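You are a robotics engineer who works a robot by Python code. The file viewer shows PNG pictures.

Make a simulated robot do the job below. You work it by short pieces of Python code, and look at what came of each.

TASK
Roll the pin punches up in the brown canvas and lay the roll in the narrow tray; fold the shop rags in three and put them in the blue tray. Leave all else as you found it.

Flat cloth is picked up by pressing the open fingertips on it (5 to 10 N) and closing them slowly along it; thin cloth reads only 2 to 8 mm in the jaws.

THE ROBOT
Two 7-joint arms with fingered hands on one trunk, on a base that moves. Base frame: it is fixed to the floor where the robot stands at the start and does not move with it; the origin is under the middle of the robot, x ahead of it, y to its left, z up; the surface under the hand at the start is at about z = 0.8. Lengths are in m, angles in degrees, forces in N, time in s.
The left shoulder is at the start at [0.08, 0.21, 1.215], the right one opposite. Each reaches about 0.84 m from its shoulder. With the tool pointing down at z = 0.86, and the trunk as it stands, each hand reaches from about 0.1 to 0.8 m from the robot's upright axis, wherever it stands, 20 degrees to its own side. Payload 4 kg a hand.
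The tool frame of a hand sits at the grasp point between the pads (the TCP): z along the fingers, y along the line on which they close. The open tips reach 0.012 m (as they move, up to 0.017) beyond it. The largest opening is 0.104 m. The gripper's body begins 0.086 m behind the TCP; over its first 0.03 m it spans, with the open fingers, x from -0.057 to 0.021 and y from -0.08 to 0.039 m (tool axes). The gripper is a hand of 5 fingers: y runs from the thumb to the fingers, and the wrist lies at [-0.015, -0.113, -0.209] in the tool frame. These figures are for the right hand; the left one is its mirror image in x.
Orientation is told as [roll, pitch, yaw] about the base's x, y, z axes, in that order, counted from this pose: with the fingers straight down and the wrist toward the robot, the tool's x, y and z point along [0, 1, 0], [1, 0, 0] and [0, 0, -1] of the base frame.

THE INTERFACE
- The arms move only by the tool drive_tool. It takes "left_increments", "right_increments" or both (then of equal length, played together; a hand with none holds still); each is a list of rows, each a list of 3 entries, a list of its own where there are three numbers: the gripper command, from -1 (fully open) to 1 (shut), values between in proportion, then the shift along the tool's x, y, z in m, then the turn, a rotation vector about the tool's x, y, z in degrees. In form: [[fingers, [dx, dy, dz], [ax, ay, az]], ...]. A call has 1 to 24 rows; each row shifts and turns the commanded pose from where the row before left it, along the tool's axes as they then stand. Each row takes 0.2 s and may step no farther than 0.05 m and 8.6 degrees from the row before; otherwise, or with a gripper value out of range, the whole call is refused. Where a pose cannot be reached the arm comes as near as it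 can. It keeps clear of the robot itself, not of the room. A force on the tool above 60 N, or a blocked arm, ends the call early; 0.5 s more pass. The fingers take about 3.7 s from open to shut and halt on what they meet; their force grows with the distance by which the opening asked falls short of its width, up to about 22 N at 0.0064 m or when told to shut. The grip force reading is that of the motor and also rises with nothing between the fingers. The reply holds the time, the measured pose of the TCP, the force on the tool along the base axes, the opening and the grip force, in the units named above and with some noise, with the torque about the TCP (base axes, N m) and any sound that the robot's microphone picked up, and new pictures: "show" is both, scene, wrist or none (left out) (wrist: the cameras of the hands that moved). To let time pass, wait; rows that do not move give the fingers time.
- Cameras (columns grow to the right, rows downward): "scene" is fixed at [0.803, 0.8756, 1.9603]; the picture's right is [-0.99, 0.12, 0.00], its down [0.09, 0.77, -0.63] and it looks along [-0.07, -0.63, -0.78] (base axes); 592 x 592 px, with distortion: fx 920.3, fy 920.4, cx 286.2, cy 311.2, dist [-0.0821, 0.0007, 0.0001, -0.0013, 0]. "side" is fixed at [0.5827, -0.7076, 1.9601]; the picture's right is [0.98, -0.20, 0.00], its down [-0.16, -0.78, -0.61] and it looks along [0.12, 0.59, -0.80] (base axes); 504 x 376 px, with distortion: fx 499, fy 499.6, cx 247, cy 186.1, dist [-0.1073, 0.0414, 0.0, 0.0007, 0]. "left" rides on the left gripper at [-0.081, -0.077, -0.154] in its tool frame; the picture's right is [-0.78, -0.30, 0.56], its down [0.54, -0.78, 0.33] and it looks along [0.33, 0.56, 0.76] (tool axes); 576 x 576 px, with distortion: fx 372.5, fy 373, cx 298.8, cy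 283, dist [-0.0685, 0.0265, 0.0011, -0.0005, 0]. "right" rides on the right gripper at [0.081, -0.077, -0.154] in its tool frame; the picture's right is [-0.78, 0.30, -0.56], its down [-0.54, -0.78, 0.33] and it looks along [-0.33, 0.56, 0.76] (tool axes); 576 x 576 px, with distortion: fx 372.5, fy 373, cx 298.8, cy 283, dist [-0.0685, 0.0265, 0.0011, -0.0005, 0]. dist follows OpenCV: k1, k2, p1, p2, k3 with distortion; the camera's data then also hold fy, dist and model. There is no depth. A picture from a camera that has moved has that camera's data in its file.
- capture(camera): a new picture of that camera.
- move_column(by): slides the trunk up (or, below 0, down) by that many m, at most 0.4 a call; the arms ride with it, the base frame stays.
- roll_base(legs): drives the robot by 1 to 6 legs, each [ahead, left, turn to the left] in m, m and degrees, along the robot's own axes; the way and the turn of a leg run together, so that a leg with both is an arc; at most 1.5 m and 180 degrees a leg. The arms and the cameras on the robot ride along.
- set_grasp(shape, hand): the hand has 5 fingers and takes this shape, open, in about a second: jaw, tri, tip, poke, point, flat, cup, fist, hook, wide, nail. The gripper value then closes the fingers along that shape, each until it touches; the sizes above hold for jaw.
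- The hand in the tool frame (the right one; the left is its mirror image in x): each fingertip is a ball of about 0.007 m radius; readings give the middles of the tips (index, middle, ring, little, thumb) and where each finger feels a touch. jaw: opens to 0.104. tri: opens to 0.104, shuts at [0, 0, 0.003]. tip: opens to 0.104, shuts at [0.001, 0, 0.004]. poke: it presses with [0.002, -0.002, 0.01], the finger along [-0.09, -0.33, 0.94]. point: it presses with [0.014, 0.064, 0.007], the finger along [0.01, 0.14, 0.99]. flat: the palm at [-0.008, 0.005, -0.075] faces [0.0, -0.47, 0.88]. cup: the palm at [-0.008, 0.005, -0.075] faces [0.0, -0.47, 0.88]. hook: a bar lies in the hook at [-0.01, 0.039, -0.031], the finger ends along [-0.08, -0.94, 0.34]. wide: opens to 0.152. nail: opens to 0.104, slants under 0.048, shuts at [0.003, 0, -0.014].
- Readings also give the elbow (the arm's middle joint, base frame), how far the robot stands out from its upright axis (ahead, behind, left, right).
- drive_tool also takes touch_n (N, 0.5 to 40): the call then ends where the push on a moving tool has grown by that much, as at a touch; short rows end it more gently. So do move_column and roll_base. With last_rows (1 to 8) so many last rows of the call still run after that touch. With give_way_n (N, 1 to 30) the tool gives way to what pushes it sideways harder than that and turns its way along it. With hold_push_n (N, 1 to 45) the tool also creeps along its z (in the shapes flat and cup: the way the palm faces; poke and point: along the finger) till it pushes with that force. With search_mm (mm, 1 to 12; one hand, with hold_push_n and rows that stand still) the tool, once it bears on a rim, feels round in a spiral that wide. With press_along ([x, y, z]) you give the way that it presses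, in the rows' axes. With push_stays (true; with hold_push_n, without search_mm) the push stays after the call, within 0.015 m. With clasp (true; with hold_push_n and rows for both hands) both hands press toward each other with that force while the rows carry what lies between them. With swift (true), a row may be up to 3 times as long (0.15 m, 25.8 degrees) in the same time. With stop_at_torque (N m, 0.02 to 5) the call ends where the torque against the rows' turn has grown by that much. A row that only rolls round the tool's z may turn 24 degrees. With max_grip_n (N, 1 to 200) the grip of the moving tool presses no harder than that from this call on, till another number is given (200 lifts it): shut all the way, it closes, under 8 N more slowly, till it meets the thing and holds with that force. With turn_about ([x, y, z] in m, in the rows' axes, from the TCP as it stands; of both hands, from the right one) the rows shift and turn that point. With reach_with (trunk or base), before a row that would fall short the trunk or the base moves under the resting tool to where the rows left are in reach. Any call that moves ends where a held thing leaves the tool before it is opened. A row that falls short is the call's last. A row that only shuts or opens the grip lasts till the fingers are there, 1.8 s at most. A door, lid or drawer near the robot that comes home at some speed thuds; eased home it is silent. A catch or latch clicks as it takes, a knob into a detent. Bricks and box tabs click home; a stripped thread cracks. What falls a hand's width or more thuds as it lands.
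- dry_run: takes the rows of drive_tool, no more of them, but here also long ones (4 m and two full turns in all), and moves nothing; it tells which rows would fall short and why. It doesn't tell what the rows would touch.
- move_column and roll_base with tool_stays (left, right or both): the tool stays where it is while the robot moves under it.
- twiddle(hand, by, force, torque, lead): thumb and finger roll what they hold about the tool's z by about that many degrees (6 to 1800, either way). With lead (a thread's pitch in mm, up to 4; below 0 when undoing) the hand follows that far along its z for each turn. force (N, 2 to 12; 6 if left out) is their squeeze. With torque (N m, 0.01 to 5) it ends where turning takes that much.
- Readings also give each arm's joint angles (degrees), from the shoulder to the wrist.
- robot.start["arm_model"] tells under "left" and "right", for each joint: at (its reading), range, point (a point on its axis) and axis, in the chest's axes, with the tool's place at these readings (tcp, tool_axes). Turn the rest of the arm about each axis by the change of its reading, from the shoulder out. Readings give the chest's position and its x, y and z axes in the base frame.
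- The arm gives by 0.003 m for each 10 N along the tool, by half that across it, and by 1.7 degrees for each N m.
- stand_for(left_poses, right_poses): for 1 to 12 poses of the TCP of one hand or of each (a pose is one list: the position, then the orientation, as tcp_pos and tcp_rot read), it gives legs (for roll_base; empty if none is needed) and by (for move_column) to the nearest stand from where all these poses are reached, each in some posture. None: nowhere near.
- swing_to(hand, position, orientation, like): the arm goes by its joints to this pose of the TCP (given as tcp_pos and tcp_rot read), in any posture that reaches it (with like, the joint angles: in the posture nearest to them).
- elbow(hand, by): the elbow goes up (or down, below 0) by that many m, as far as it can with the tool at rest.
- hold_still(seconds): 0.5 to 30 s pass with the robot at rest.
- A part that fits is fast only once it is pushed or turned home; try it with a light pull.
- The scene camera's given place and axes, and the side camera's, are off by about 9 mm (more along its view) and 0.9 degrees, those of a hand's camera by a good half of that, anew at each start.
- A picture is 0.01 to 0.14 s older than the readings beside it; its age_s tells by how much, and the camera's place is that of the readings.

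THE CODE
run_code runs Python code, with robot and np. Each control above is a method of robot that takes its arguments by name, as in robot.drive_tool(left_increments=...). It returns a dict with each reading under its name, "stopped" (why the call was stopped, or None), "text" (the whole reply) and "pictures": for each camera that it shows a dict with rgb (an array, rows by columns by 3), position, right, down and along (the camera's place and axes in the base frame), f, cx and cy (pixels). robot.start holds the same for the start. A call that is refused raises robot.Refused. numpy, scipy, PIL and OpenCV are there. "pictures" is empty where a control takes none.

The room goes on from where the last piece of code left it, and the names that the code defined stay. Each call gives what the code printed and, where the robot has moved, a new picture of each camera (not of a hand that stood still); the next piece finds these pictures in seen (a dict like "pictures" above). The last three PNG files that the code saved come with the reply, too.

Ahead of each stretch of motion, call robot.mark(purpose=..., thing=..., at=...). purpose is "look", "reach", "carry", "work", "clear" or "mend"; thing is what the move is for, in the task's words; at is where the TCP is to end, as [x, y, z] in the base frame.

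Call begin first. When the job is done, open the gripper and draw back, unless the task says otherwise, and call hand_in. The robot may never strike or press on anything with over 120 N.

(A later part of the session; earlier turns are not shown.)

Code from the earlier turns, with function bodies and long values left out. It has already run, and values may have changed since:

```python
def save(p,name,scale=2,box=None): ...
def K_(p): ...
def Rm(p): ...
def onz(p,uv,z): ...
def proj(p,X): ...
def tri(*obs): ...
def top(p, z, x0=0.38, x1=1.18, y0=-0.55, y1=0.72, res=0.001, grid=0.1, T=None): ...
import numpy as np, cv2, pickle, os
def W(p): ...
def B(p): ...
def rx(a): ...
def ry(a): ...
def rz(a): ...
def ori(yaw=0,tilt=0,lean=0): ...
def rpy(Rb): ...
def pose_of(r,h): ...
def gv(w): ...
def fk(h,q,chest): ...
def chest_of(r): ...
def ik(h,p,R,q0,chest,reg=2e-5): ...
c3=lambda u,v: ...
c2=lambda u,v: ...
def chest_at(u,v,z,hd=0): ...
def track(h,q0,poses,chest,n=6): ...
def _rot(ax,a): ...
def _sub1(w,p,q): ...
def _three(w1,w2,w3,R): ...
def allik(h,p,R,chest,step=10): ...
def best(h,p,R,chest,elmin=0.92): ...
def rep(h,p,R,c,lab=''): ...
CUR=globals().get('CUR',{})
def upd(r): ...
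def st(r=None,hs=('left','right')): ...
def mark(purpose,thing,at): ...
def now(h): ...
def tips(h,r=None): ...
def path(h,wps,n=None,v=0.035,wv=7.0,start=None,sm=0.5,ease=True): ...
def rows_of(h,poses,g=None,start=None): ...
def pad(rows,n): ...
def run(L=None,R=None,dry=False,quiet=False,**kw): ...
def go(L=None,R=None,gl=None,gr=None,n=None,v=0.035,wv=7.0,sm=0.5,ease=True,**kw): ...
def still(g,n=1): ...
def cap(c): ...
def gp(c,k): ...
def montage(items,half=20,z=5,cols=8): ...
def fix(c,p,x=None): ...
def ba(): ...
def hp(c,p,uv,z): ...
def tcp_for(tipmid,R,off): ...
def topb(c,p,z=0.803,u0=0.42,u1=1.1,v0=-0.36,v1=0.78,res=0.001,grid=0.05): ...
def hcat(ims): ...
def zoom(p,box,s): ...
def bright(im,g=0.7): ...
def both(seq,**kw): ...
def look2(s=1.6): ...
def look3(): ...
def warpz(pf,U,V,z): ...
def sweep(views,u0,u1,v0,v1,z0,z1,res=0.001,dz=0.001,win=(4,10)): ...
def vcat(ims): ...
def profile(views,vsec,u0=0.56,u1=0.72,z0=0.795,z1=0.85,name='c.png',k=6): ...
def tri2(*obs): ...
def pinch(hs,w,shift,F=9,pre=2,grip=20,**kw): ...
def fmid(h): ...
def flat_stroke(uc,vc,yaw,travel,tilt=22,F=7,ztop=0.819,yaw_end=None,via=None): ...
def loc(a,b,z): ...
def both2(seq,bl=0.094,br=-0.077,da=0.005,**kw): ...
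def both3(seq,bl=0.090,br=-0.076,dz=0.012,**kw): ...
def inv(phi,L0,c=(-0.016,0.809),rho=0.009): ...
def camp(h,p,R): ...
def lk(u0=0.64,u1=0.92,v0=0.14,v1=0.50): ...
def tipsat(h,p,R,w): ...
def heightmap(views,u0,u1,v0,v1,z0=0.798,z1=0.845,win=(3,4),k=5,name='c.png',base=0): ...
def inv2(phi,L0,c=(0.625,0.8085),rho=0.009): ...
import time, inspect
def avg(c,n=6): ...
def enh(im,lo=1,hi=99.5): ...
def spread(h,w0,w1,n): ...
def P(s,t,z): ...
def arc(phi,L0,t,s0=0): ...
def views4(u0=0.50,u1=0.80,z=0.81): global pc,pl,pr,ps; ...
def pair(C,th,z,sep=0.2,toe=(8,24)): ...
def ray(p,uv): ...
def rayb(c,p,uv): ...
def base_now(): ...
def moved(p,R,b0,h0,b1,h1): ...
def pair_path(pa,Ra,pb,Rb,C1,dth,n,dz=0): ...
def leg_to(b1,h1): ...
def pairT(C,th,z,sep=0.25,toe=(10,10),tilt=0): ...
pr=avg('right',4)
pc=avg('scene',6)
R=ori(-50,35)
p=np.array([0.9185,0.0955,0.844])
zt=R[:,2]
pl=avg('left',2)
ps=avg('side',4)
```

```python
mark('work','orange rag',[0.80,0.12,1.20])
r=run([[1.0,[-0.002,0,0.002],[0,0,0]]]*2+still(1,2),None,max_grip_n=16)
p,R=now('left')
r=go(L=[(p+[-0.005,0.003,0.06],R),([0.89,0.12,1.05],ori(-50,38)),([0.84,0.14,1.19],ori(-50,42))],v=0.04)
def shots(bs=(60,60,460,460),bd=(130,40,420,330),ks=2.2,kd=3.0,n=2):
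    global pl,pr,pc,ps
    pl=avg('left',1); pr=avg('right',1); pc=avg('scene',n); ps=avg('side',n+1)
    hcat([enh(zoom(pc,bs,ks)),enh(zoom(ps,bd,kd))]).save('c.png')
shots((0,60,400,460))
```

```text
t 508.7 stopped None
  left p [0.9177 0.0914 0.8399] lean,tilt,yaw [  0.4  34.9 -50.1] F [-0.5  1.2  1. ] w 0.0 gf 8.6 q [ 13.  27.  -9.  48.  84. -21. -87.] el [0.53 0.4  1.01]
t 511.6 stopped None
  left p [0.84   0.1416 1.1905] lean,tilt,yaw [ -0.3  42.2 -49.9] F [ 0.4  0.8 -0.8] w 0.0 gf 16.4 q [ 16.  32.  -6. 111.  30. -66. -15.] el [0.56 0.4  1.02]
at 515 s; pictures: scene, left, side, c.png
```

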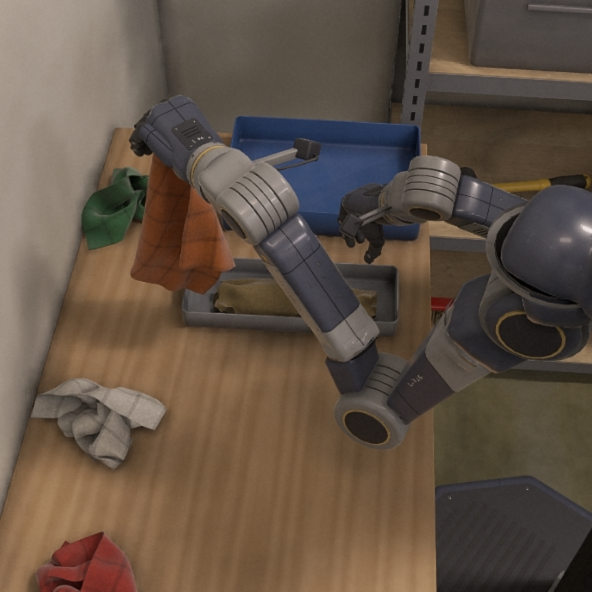

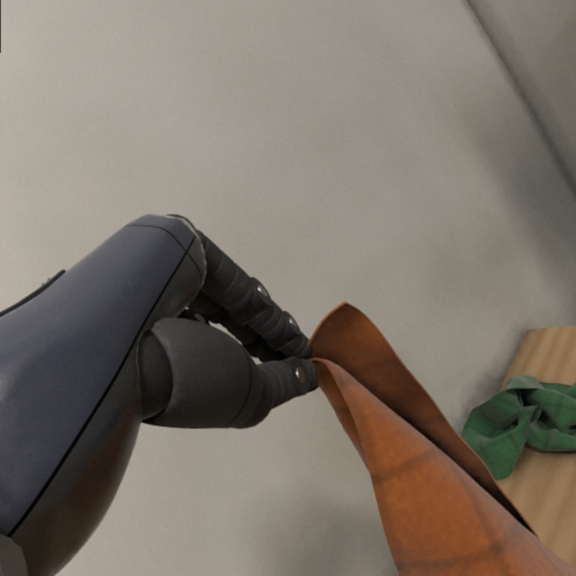

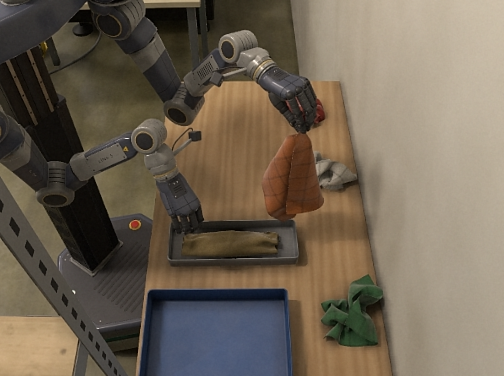

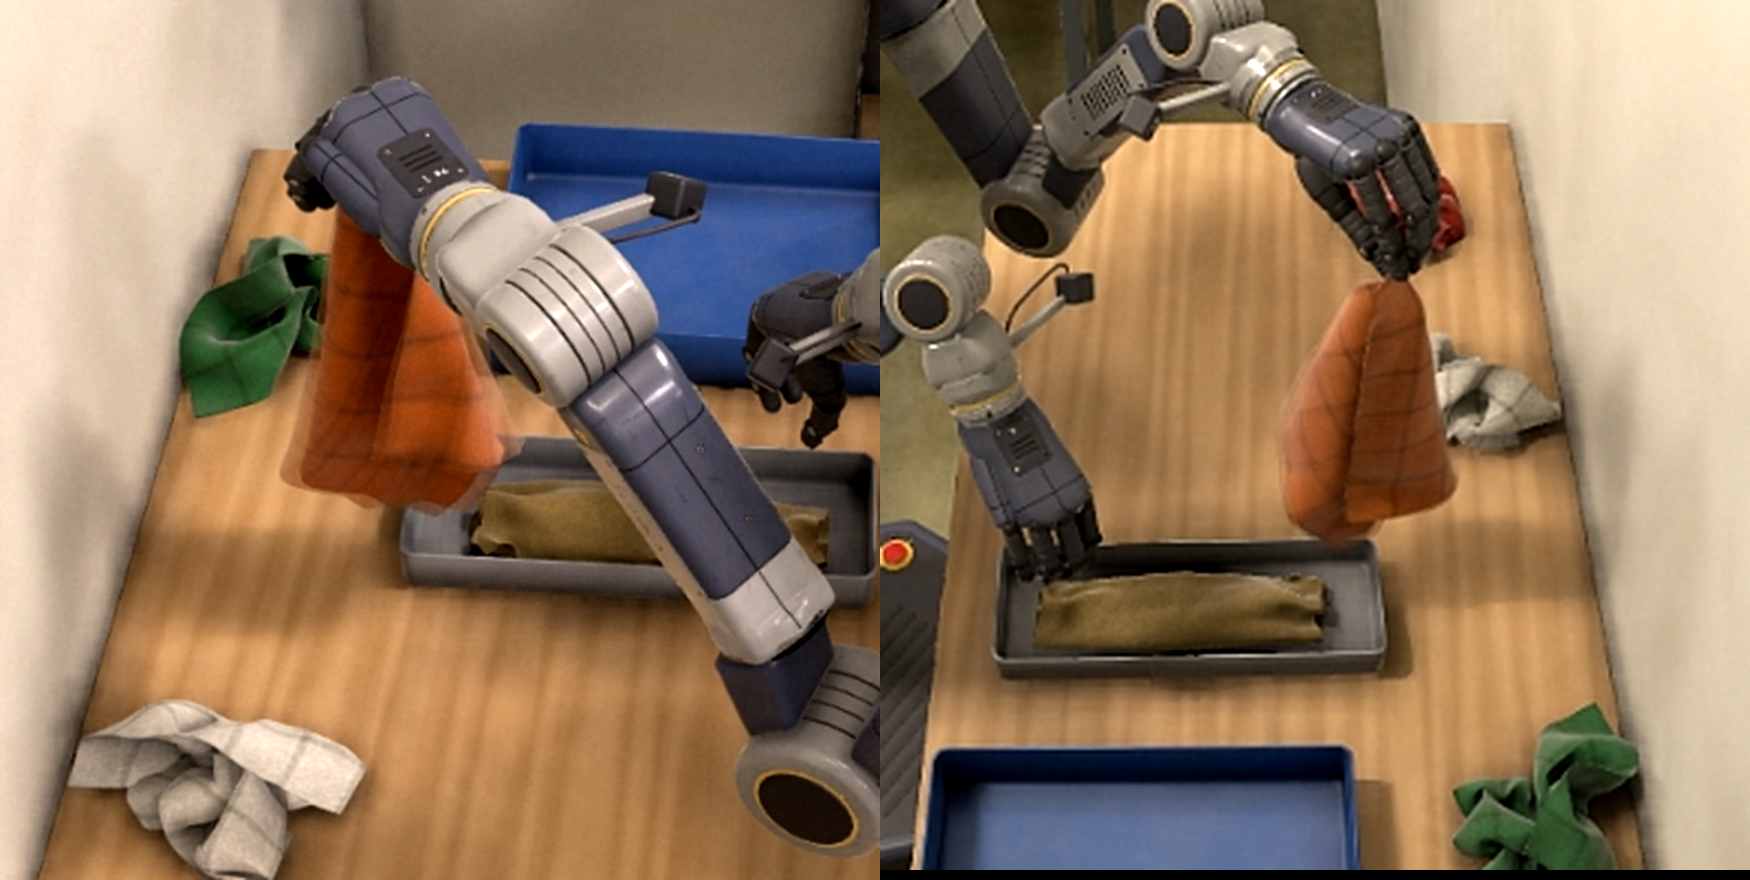

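```python
pc=avg('scene',3); ps=avg('side',5); pl=avg('left',1)
hcat([enh(zoom(pc,(105,130,255,310),5.5)),enh(zoom(ps,(245,110,345,230),8.3))]).save('a.png')
enh(zoom(pl,(260,260,576,576),3)).save('b.png')
```

```text
at 517 s; pictures: a.png, b.png
```

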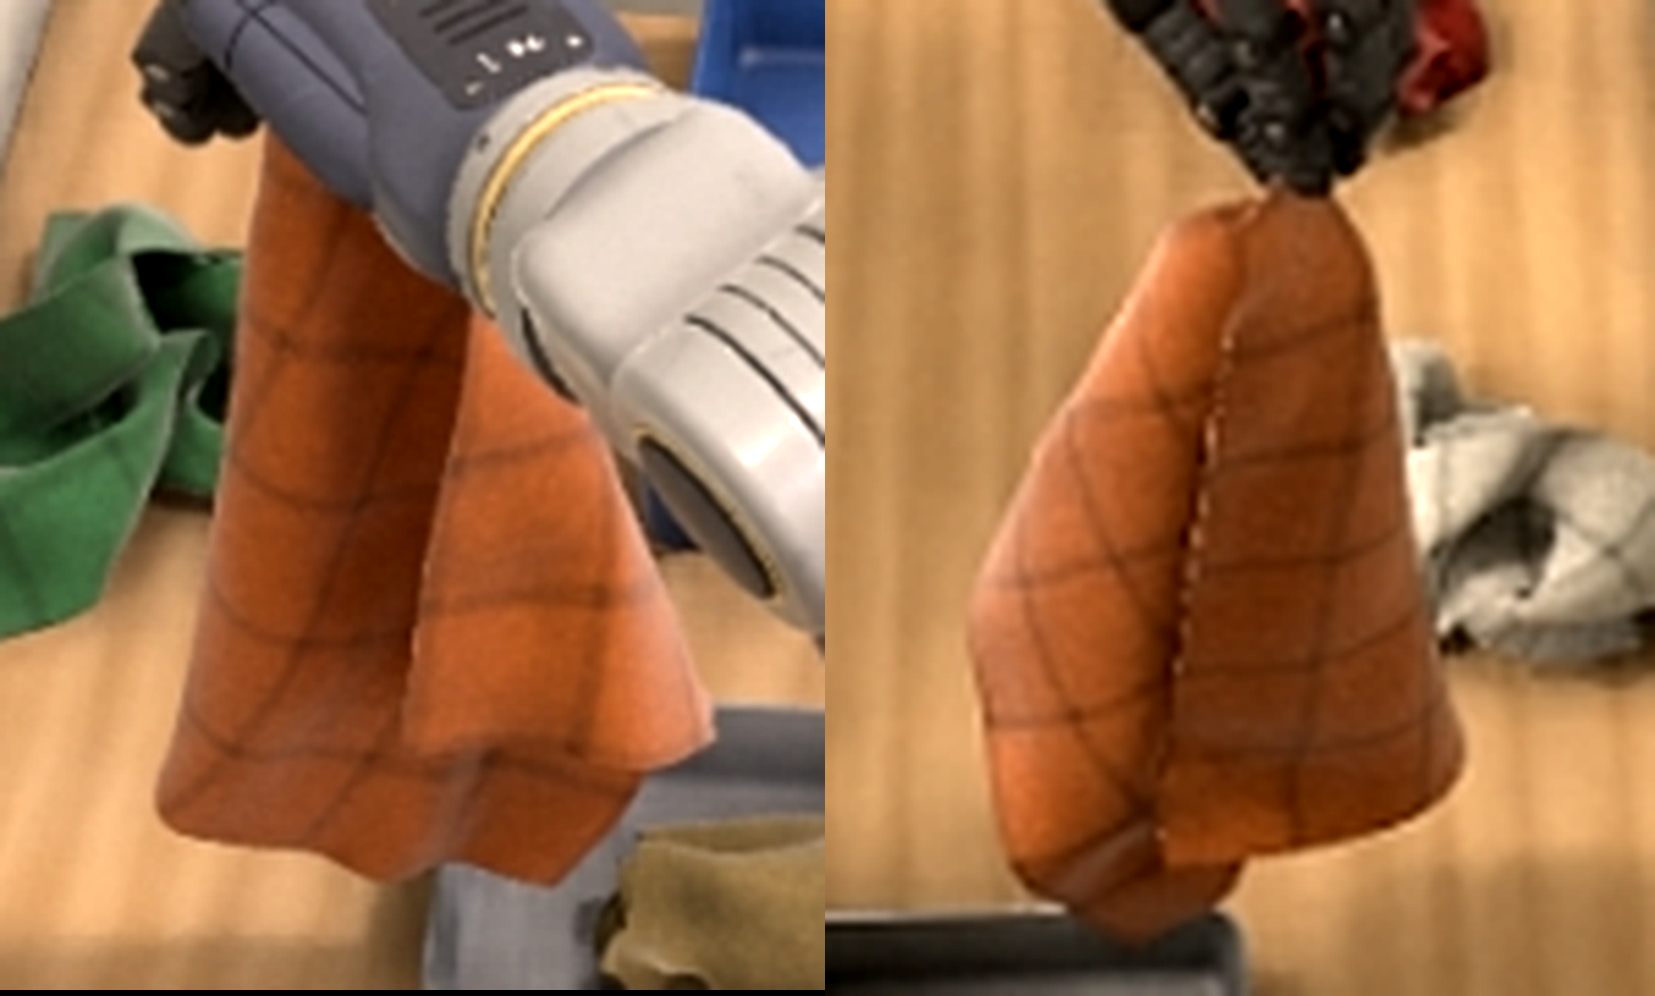

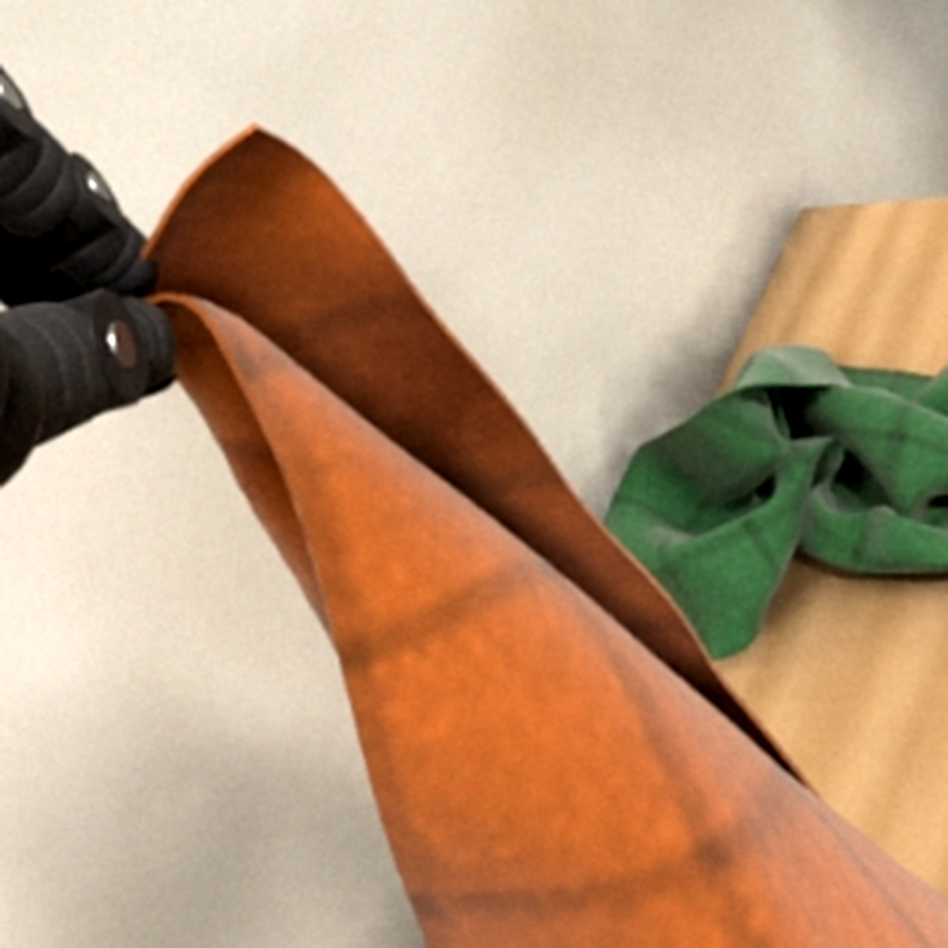

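```python
def dist_on_ray(c,p,uv,P0,L):
    o,d=rayb(c,p,uv); w=o-P0; b=w@d; D=b*b-(w@w-L*L)
    return [(o+(-b+s*np.sqrt(max(D,0)))*d).round(3) for s in (-1,1)]
P0=now('left')[0]
print('C',tri2(('scene',pc,(555/5.5+105,885/5.5+130)),('side',ps,((1135-825)/8.3+245,945/8.3+110))))
print('A',tri2(('left',pl,(345,302)),('side',ps,((1232-825)/8.3+245,325/8.3+110))))
print('flute',tri2(('scene',pc,(715/5.5+105,725/5.5+130)),('side',ps,((968-825)/8.3+245,610/8.3+110))))
for L in (0.26,0.28,0.30): print('D',L,dist_on_ray('side',ps,((1168-825)/8.3+245,865/8.3+110),P0,L))
c=chest_at(0.24,0.12,1.286,-48)
for p in ([0.80,-0.15,1.22],[0.84,-0.08,1.22],[0.80,-0.22,1.22]):
  for yaw in (-90,-70):
    print(p,yaw,[(ln,tl,(lambda s:-1 if s is None else round(s[0]))(best('left',np.array(p),ori(yaw,tl,ln),c))) for ln in (0,30,50) for tl in (0,20)])
for p in ([0.76,-0.13,0.99],[0.76,-0.2,0.99]):
  for yaw in (-130,-110,-90,-70):
    print('R',p,yaw,[(ln,(lambda s:-1 if s is None else round(s[0]))(best('right',np.array(p),ori(yaw,0,ln),c))) for ln in (45,60,75,90)])
print(ori(-90,0,60).round(2),ori(-90,20,60).round(2))
```

```text
C (array([0.8172, 0.1098, 0.8597]), [0.0002, 0.0002])
A (array([0.8284, 0.0958, 1.1858]), [0.0104, 0.0104])
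flute (array([0.7623, 0.1528, 0.9807]), [0.0007, 0.0007])
D 0.26 [array([ 0.787, -0.11 ,  1.232]), array([0.821, 0.089, 0.937])]
D 0.28 [array([ 0.785, -0.125,  1.255]), array([0.824, 0.104, 0.913])]
D 0.3 [array([ 0.782, -0.14 ,  1.277]), array([0.827, 0.119, 0.892])]
[0.8, -0.15, 1.22] -90 [(0, 0, 32), (0, 20, 45), (30, 0, 35), (30, 20, 40), (50, 0, 39), (50, 20, 31)]
[0.8, -0.15, 1.22] -70 [(0, 0, 33), (0, 20, 47), (30, 0, 34), (30, 20, 37), (50, 0, 35), (50, 20, 33)]
[0.84, -0.08, 1.22] -90 [(0, 0, 28), (0, 20, 40), (30, 0, 37), (30, 20, 41), (50, 0, 36), (50, 20, 29)]
[0.84, -0.08, 1.22] -70 [(0, 0, 32), (0, 20, 39), (30, 0, 29), (30, 20, 35), (50, 0, 39), (50, 20, 29)]
[0.8, -0.22, 1.22] -90 [(0, 0, 32), (0, 20, 45), (30, 0, 34), (30, 20, 49), (50, 0, 45), (50, 20, 42)]
[0.8, -0.22, 1.22] -70 [(0, 0, 32), (0, 20, 46), (30, 0, 37), (30, 20, 48), (50, 0, 43), (50, 20, 44)]
R [0.76, -0.13, 0.99] -130 [(45, -1), (60, -1), (75, -1), (90, -1)]
R [0.76, -0.13, 0.99] -110 [(45, 21), (60, 7), (75, 18), (90, 24)]
R [0.76, -0.13, 0.99] -90 [(45, 36), (60, 19), (75, 18), (90, 29)]
R [0.76, -0.13, 0.99] -70 [(45, 53), (60, 47), (75, 26), (90, 31)]
R [0.76, -0.2, 0.99] -130 [(45, -1), (60, -1), (75, -1), (90, -1)]
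R [0.76, -0.2, 0.99] -110 [(45, 31), (60, 14), (75, 18), (90, 29)]
R [0.76, -0.2, 0.99] -90 [(45, 43), (60, 27), (75, 19), (90, 28)]
R [0.76, -0.2, 0.99] -70 [(45, 59), (60, 62), (75, 45), (90, 35)]
[[ 0.5   0.    0.87]
 [ 0.   -1.    0.  ]
 [ 0.87  0.   -0.5 ]] [[ 0.5   0.    0.87]
 [ 0.3  -0.94 -0.17]
 [ 0.81  0.34 -0.47]]
at 517 s; pictures: none, as the robot has not moved
```

```python
b1=np.array([0.24,0.12]); h1=-48
b0,h0=base_now()
pT,RT=moved([0.80,-0.19,1.228],ori(-85,0,40),b1,h1,b0,h0); print(pT)
mark('carry','orange rag',[0.80,-0.19,1.228])
r=go(L=[(pT,RT)],v=0.02,wv=6)
lg=leg_to(b1,h1); print(lg)
r=robot.roll_base(legs=[lg]); upd(r); st(); print(base_now())
time.sleep(1.5)
pc=cap('scene'); ps=cap('side'); pr=cap('right'); pl=cap('left')
hcat([enh(zoom(pc,(100,0,450,300),2.5)),enh(zoom(ps,(130,150,380,376),3.4))]).save('c.png')
```

```text
[0.8515 0.1435 1.228 ]
t 520.0 stopped None
  left p [0.8517 0.143  1.2272] lean,tilt,yaw [ 39.9  -0.2 -71.4] F [-2.1  1.  -0.6] w 0.0 gf 15.9 q [  14.   64.  -26.   95.   13. -102.  -32.] el [0.67 0.36 1.14]
[0.133637569437694, -0.1445471000101679, -13.299999999999997]
t 522.4 stopped None
  left p [ 0.801  -0.1912  1.2277] lean,tilt,yaw [ 40.2  -0.3 -84.9] F [-2.6  1.5  3. ] w 0.0 gf 16.2 q [  14.   64.  -26.   95.   13. -102.  -32.] el [0.67 0.06 1.14]
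  right p [ 0.5244 -0.1912  0.9413] lean,tilt,yaw [ -0.2  -0.  -68.4] F [ 1.1 -0.8  1. ] w 0.0265 gf 0.0 q [-69.  19.  27. 100. -41. -95.  50.] el [ 0.21 -0.04  1.  ]
(array([0.2406, 0.1237]), -47.7)
at 526 s; pictures: scene, right, left, side, c.png
```

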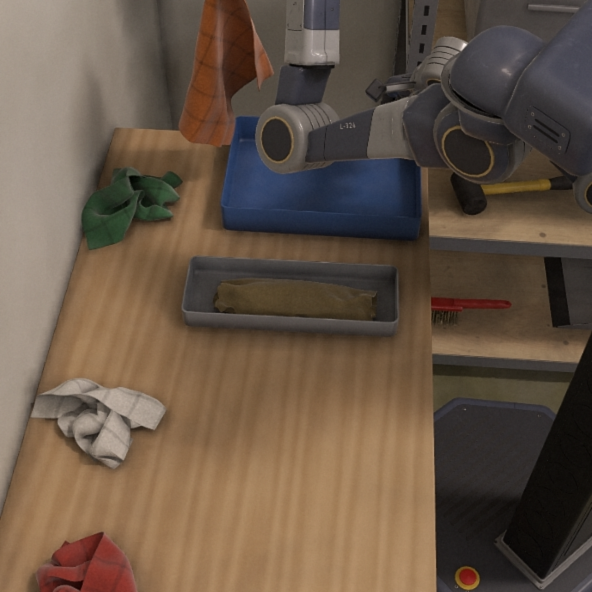

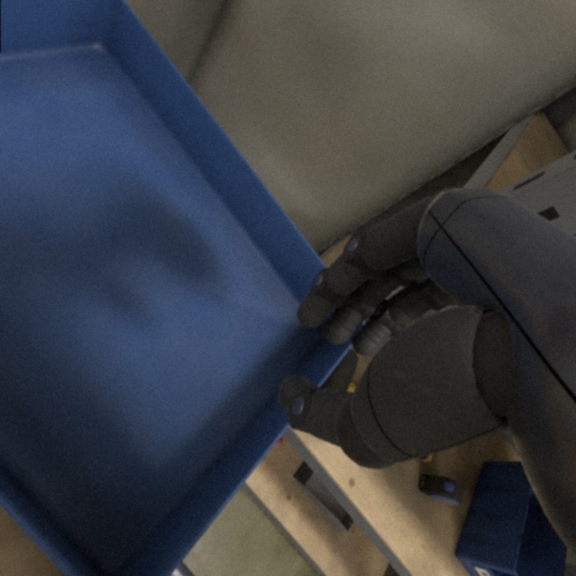

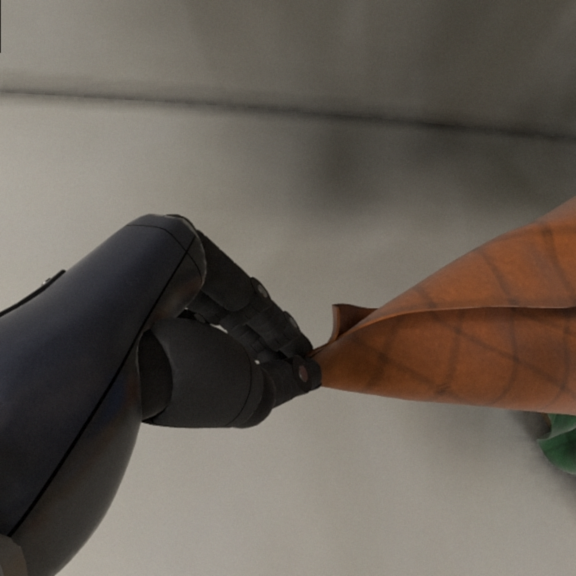

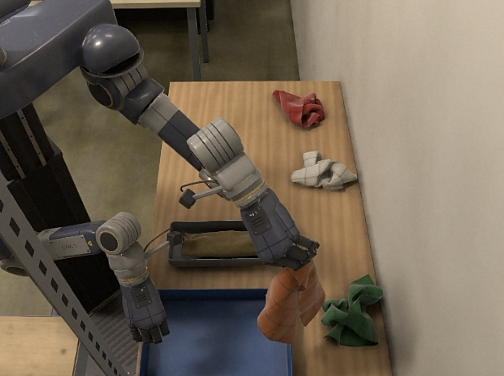

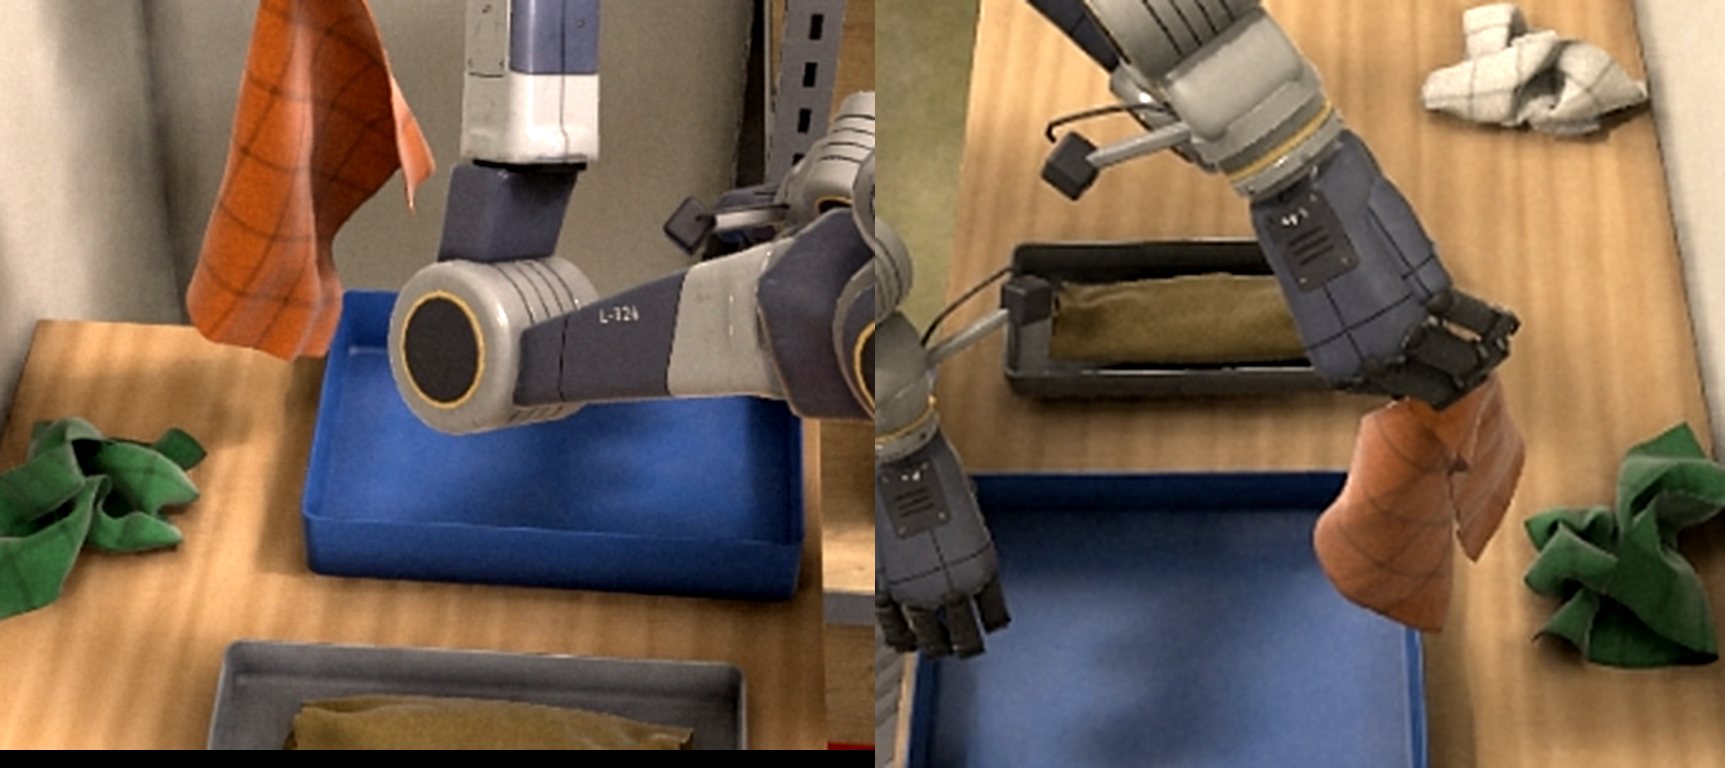

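```python
P0=now('left')[0]
print('B',dist_on_ray('scene',pc,(264.8,84.8),P0,0.225),tri2(('scene',pc,(264.8,84.8)),('side',ps,(274,273))))
c=chest_of(CUR)
Lp=([0.73,-0.20,1.228],ori(-20,0,25))
rep('left',np.array(Lp[0]),Lp[1],c)
for yaw in (-115,-100):
  for ln in (60,75,90):
    for p in ([0.68,-0.23,1.03],[0.62,-0.21,1.03]): rep('right',np.array(p),ori(yaw,0,ln),c,'%d %d'%(yaw,ln))
r=go(L=[Lp],R=[([0.56,-0.2,1.0],ori(-85,0,45)),([0.60,-0.21,1.03],ori(-105,0,85))],v=0.025,dry=True)
```

```text
B [array([0.726, 0.017, 1.19 ]), array([ 0.747, -0.215,  1.01 ])] (array([ 0.7558, -0.142 ,  1.0678]), [0.0152, 0.0152])
   left  [ 0.73  -0.2    1.228] ('m22', array([-48.,  84.,  47.,  68., -95., -93.,  -0.]), array([ 0.404 , -0.0934,  1.2403]))
   right -115 60 [ 0.68 -0.23  1.03] ('m19', array([-19.,  42., -56.,  76., -33., -96., 153.]), array([ 0.2993, -0.187 ,  1.0536]))
   right -115 60 [ 0.62 -0.21  1.03] ('m16', array([-18.,  29., -53.,  90., -44., -99., 146.]), array([ 0.2488, -0.1614,  1.017 ]))
   right -115 75 [ 0.68 -0.23  1.03] ('m15', array([ -20.,   80., -125.,   73.,   23., -100., -149.]), array([ 0.3957, -0.2347,  1.2469]))
   right -115 75 [ 0.62 -0.21  1.03] ('m14', array([-31.,  17., -35.,  87., -67., -84., 158.]), array([ 0.2056, -0.1137,  0.994 ]))
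   right -115 90 [ 0.68 -0.23  1.03] ('m12', array([ -15.,   58., -104.,   65.,  -20., -103., -155.]), array([ 0.3436, -0.2376,  1.129 ]))
   right -115 90 [ 0.62 -0.21  1.03] ('m5', array([  -6.,   49., -103.,   79.,  -34., -110., -162.]), array([ 0.2985, -0.2474,  1.0914]))
   right -100 60 [ 0.68 -0.23  1.03] ('m39', array([-18.,  28., -41.,  87., -40., -75., 133.]), array([ 0.2422, -0.1549,  1.0126]))
   right -100 60 [ 0.62 -0.21  1.03] ('m41', array([-26.,  14., -29., 100., -49., -74., 127.]), array([ 0.1871, -0.1106,  0.9901]))
   right -100 75 [ 0.68 -0.23  1.03] ('m23', array([-32.,  17., -20.,  85., -62., -57., 149.]), array([ 0.2069, -0.1075,  0.9937]))
   right -100 75 [ 0.62 -0.21  1.03] ('m23', array([-22.,   6., -32.,  97., -65., -60., 149.]), array([ 0.1502, -0.0976,  0.9856]))
   right -100 90 [ 0.68 -0.23  1.03] ('m22', array([  -4.,   64., -119.,   77.,  -20.,  -93., -149.]), array([ 0.3272, -0.2831,  1.1644]))
   right -100 90 [ 0.62 -0.21  1.03] ('m16', array([   5.,   56., -119.,   89.,  -33.,  -99., -156.]), array([ 0.2794, -0.2949,  1.1262]))
DRY: every row is in reach
left fingertips at the last pose, as now bent (base frame): [[0.686, -0.332, 1.223], [0.689, -0.319, 1.229], [0.695, -0.307, 1.239], [0.699, -0.301, 1.256], [0.675, -0.324, 1.224]]
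right fingertips at the last pose, as now bent (base frame): [[0.548, -0.335, 1.035], [0.545, -0.334, 1.019], [0.541, -0.333, 1.003], [0.528, -0.329, 0.988], [0.563, -0.299, 1.03]]
at 530 s; pictures: scene, side
```

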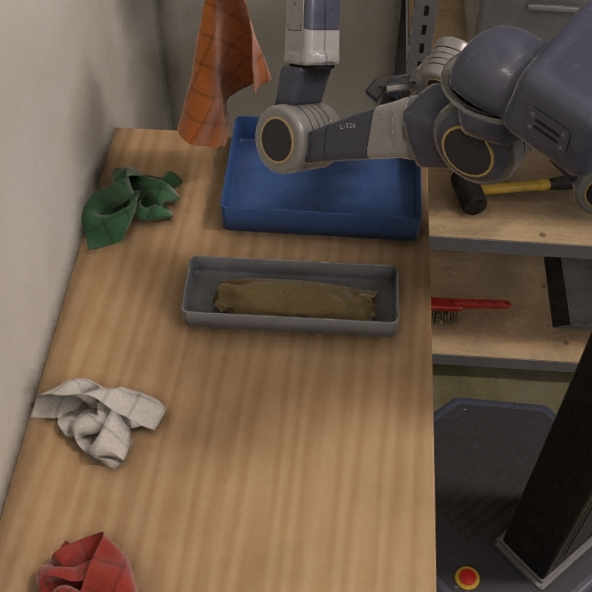

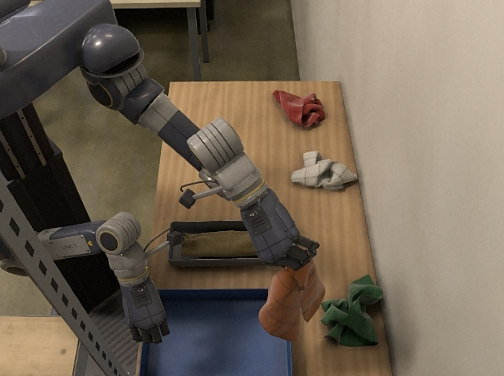

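```python
for Lp in (([0.78,-0.14,1.228],ori(-5,0,25)),([0.78,-0.14,1.228],ori(-5,12,25)),([0.82,-0.10,1.228],ori(-5,10,25))):
    rep('left',np.array(Lp[0]),Lp[1],c)
Lp=([0.79,-0.12,1.228],ori(-5,8,25))
Rp=[([0.57,-0.19,1.0],ori(-85,0,40)),([0.67,-0.18,1.035],ori(-98,0,70))]
r=go(L=[Lp],R=Rp,v=0.025,dry=True)
r=go(L=[Lp],R=Rp+[([0.80,-0.18,1.035],ori(-98,0,70))],v=0.025,dry=True)
```

```text
left  [ 0.78  -0.14   1.228] ('m30', array([ -47.,   94.,   65.,   68., -117.,  -85.,    8.]), array([ 0.4098, -0.0976,  1.2971]))
   left  [ 0.78  -0.14   1.228] ('m35', array([ -51.,   84.,   58.,   76., -113.,  -80.,   11.]), array([ 0.3874, -0.0908,  1.2445]))
   left  [ 0.82  -0.1    1.228] ('m37', array([ -45.,   84.,   57.,   79., -107.,  -78.,    2.]), array([ 0.4209, -0.0961,  1.2437]))
DRY: every row is in reach
left fingertips at the last pose, as now bent (base frame): [[0.76, -0.263, 1.224], [0.759, -0.249, 1.23], [0.76, -0.236, 1.239], [0.761, -0.229, 1.256], [0.748, -0.259, 1.223]]
right fingertips at the last pose, as now bent (base frame): [[0.626, -0.319, 1.039], [0.619, -0.317, 1.023], [0.611, -0.315, 1.009], [0.595, -0.311, 0.999], [0.635, -0.281, 1.034]]
DRY: left hand would fall short: row 17 (row 17: the arm would meet the robot's body; short by 0.003 m and 3.0 degrees; another posture of the arm reaches the last pose; with reach_with the robot looks for a place from which the rows are in reach)
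left fingertips at the last pose, as now bent (base frame): [[0.761, -0.263, 1.224], [0.759, -0.249, 1.229], [0.761, -0.236, 1.239], [0.761, -0.228, 1.256], [0.748, -0.258, 1.223]]
right fingertips at the last pose, as now bent (base frame): [[0.753, -0.343, 1.039], [0.747, -0.34, 1.024], [0.738, -0.339, 1.01], [0.722, -0.335, 0.999], [0.763, -0.305, 1.034]]
at 531 s; pictures: scene, side
```

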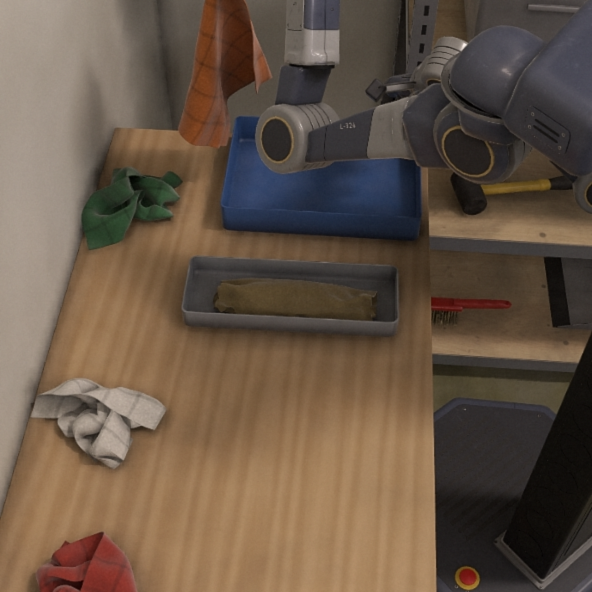

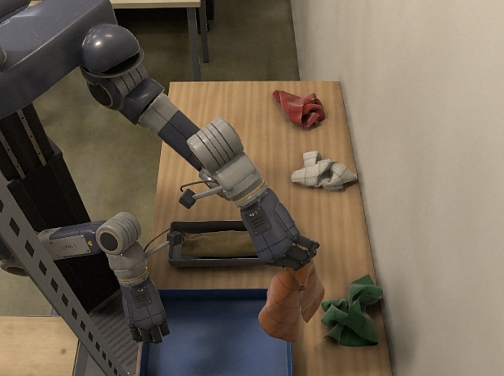

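```python
Lp=([0.79,-0.16,1.232],ori(-8,8,25))
Rp=[([0.57,-0.2,0.99],ori(-85,0,40)),([0.66,-0.215,1.035],ori(-98,0,72))]
mark('reach','orange rag',[0.79,-0.22,1.04])
r=go(L=[Lp],R=Rp,v=0.025,wv=6)
time.sleep(2.0)
pc=cap('scene'); ps=cap('side'); pr=cap('right'); pl=cap('left')
hcat([enh(zoom(pc,(150,0,450,250),2.8)),enh(zoom(ps,(150,190,350,376),3.8))]).save('c.png')
```

```text
t 534.3 stopped None
  left p [ 0.7894 -0.1596  1.2322] lean,tilt,yaw [25.3  8.2 -8.1] F [-2.2  0.5  1.6] w 0.0 gf 15.9 q [ -18.   71.   -0.   69.  -58. -116.   12.] el [ 0.57 -0.05  1.17]
  right p [ 0.6604 -0.2146  1.0355] lean,tilt,yaw [ 72.    0.1 -98. ] F [-4.1 -2.3  2.2] w 0.0265 gf 0.0 q [-73.  14.  29.  92. -64. -50. 136.] el [ 0.19 -0.05  0.99]
at 537 s; pictures: scene, right, left, side, c.png
```

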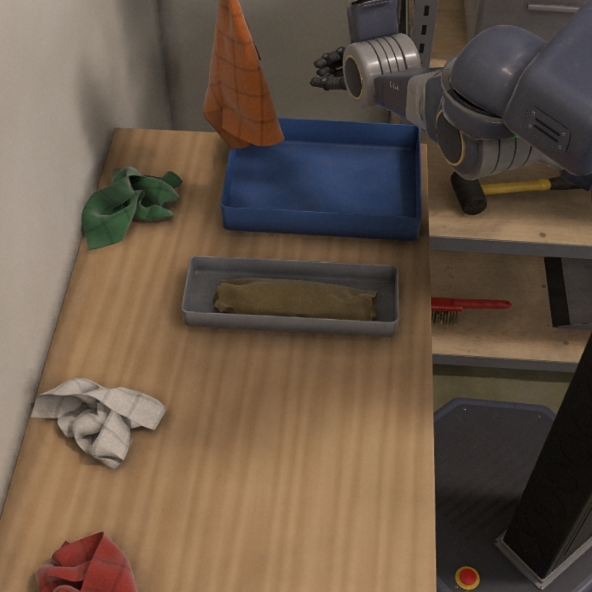

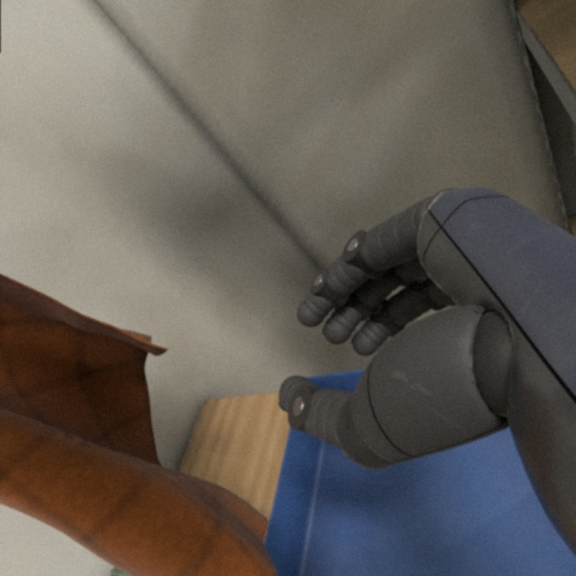

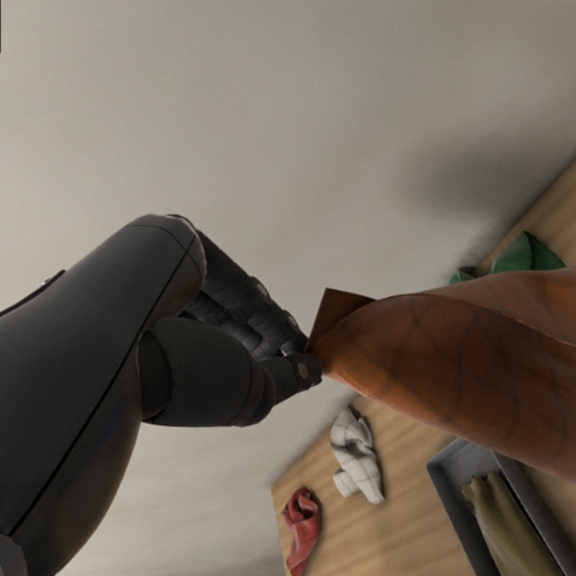

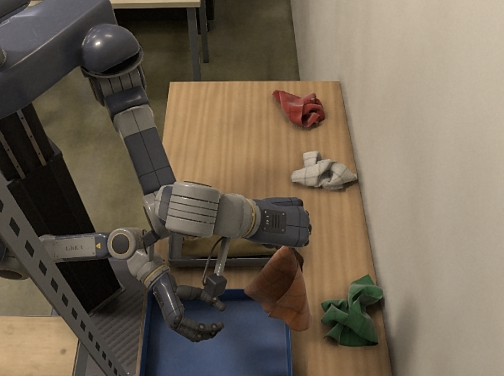

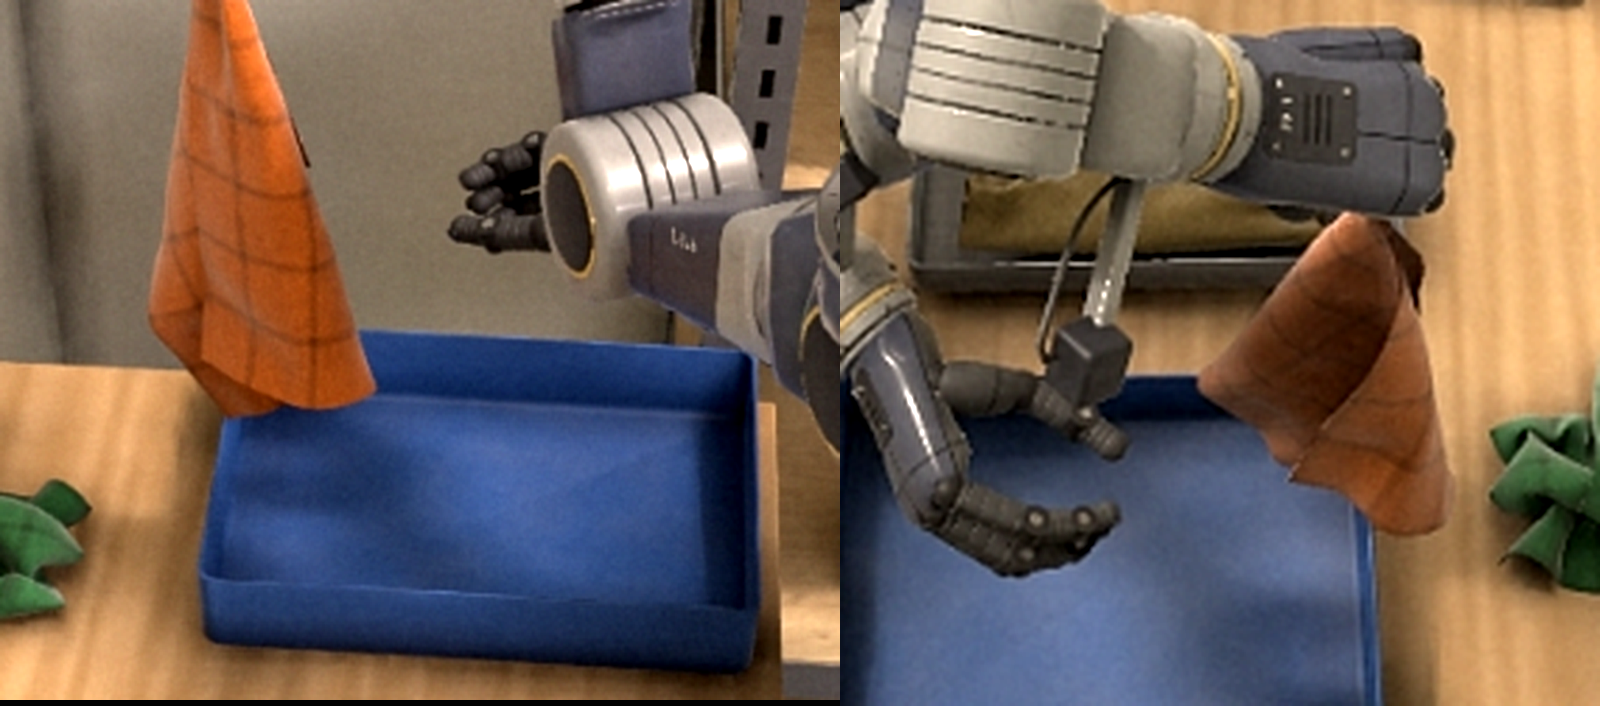

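```python
pc=cap('scene'); ps=avg('side',2); pr=cap('right')
hcat([enh(zoom(pr,(0,240,240,480),3.6)),enh(zoom(ps,(240,240,320,340),8.6))]).save('a.png')
print(tri2(('right',pr,(166,350)),('side',ps,(268.4,316.8)),('scene',pc,(260,59.3))))
def epi(c1,p1,uv,c2,p2,zs): return [(z,hp(c1,p1,uv,z).round(3),np.round(proj(fix(c2,p2),W(hp(c1,p1,uv,z))[None])[0],1)) for z in zs]
try: print(epi('right',pr,(166,350),'side',ps,[1.0,1.02]))
except Exception as e: print(e)
```

```text
(array([ 0.7561, -0.2256,  1.0516]), [0.0022, 0.0014, 0.0015])
[(1.0, array([ 0.855, -0.271,  1.   ]), array([318.6, 346.3])), (1.02, array([ 0.817, -0.252,  1.02 ]), array([299.3, 334.3]))]
at 537 s; pictures: a.png
```

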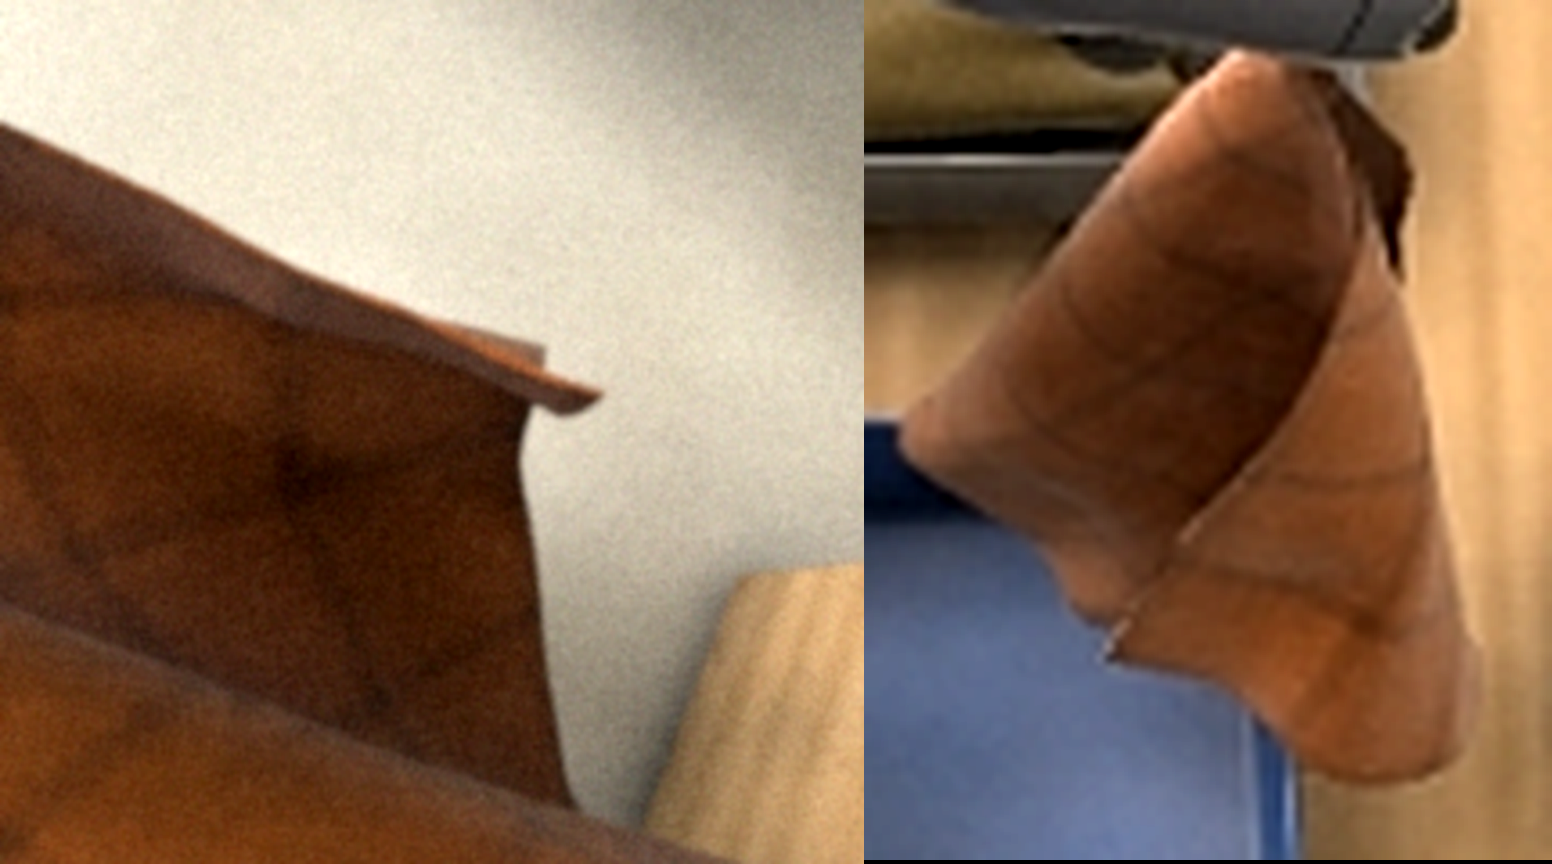

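```python
Bc=tri2(('right',pr,(166.5,350)),('side',ps,(268.4,316.4)))[0]; print(Bc)
def tri_curve(c1,p1,uv,c2,p2,poly):
    poly=np.array(poly,float); best_=None
    for a,b in zip(poly[:-1],poly[1:]):
        for s in np.linspace(0,1,21):
            X,e=tri2((c1,p1,uv),(c2,p2,tuple(a+(b-a)*s)))
            if best_ is None or sum(e)<best_[0]: best_=(sum(e),X)
    return best_
edge=[(166,350),(114,327.5),(75,311),(0,274)]
for uv in [(276.7,303.4),(286,290),(293,276)]: print(tri_curve('side',ps,uv,'right',pr,edge))
print(tri_curve('side',ps,(282.5,320),'right',pr,[(166,350),(160,355),(147,352),(151,337)]))
def frame(z,x):
    z=np.array(z,float); z/=np.linalg.norm(z); x=np.array(x,float); x-=z*(x@z); x/=np.linalg.norm(x); return np.c_[x,np.cross(z,x),z]
```

```text
[ 0.7566 -0.2247  1.0502]
(0.0, array([ 0.7701, -0.22  ,  1.098 ]))
(0.0056, array([ 0.784 , -0.2169,  1.1421]))
(0.0336, array([ 0.7925, -0.207 ,  1.1484]))
(0.0, array([ 0.7829, -0.2341,  1.0508]))
at 537 s; pictures: none, as the robot has not moved
```

```python
e=np.array([0.27,0.09,0.96]); Rg=frame([0.93,-0.26,-0.24],e); pg=Bc+0.017*Rg[:,0]+0.012*Rg[:,2]; print(pg,Rg.round(2))
r=go(R=[(pg-0.04*Rg[:,2],Rg),(pg,Rg)],gr=gv(0.03),v=0.02,dry=True)
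if 'every row' in r['text']:
    mark('reach','orange rag',pg)
    r=go(R=[(pg-0.04*Rg[:,2],Rg),(pg,Rg)],gr=gv(0.03),v=0.02)
    pr=cap('right'); ps=avg('side',2)
    hcat([enh(zoom(pr,(160,200,420,460),3.4)),enh(zoom(ps,(220,250,320,350),8.8))]).save('a.png')
```

```text
[ 0.7725 -0.2263  1.0636] [[ 0.27 -0.23  0.93]
 [ 0.09 -0.96 -0.26]
 [ 0.96  0.15 -0.24]]
DRY: right hand would fall short: row 3, 4, 5, 6, 7 (row 3: the arm would meet the other arm; short by 0.019 m and 3.0 degrees; another posture of the arm reaches the last pose; with reach_with the robot looks for a place from which the rows are in reach)
right fingertips at the last pose, as now bent (base frame): [[0.715, -0.382, 1.071], [0.71, -0.382, 1.055], [0.702, -0.382, 1.04], [0.686, -0.38, 1.028], [0.728, -0.347, 1.059]]
at 537 s; pictures: scene, side
```

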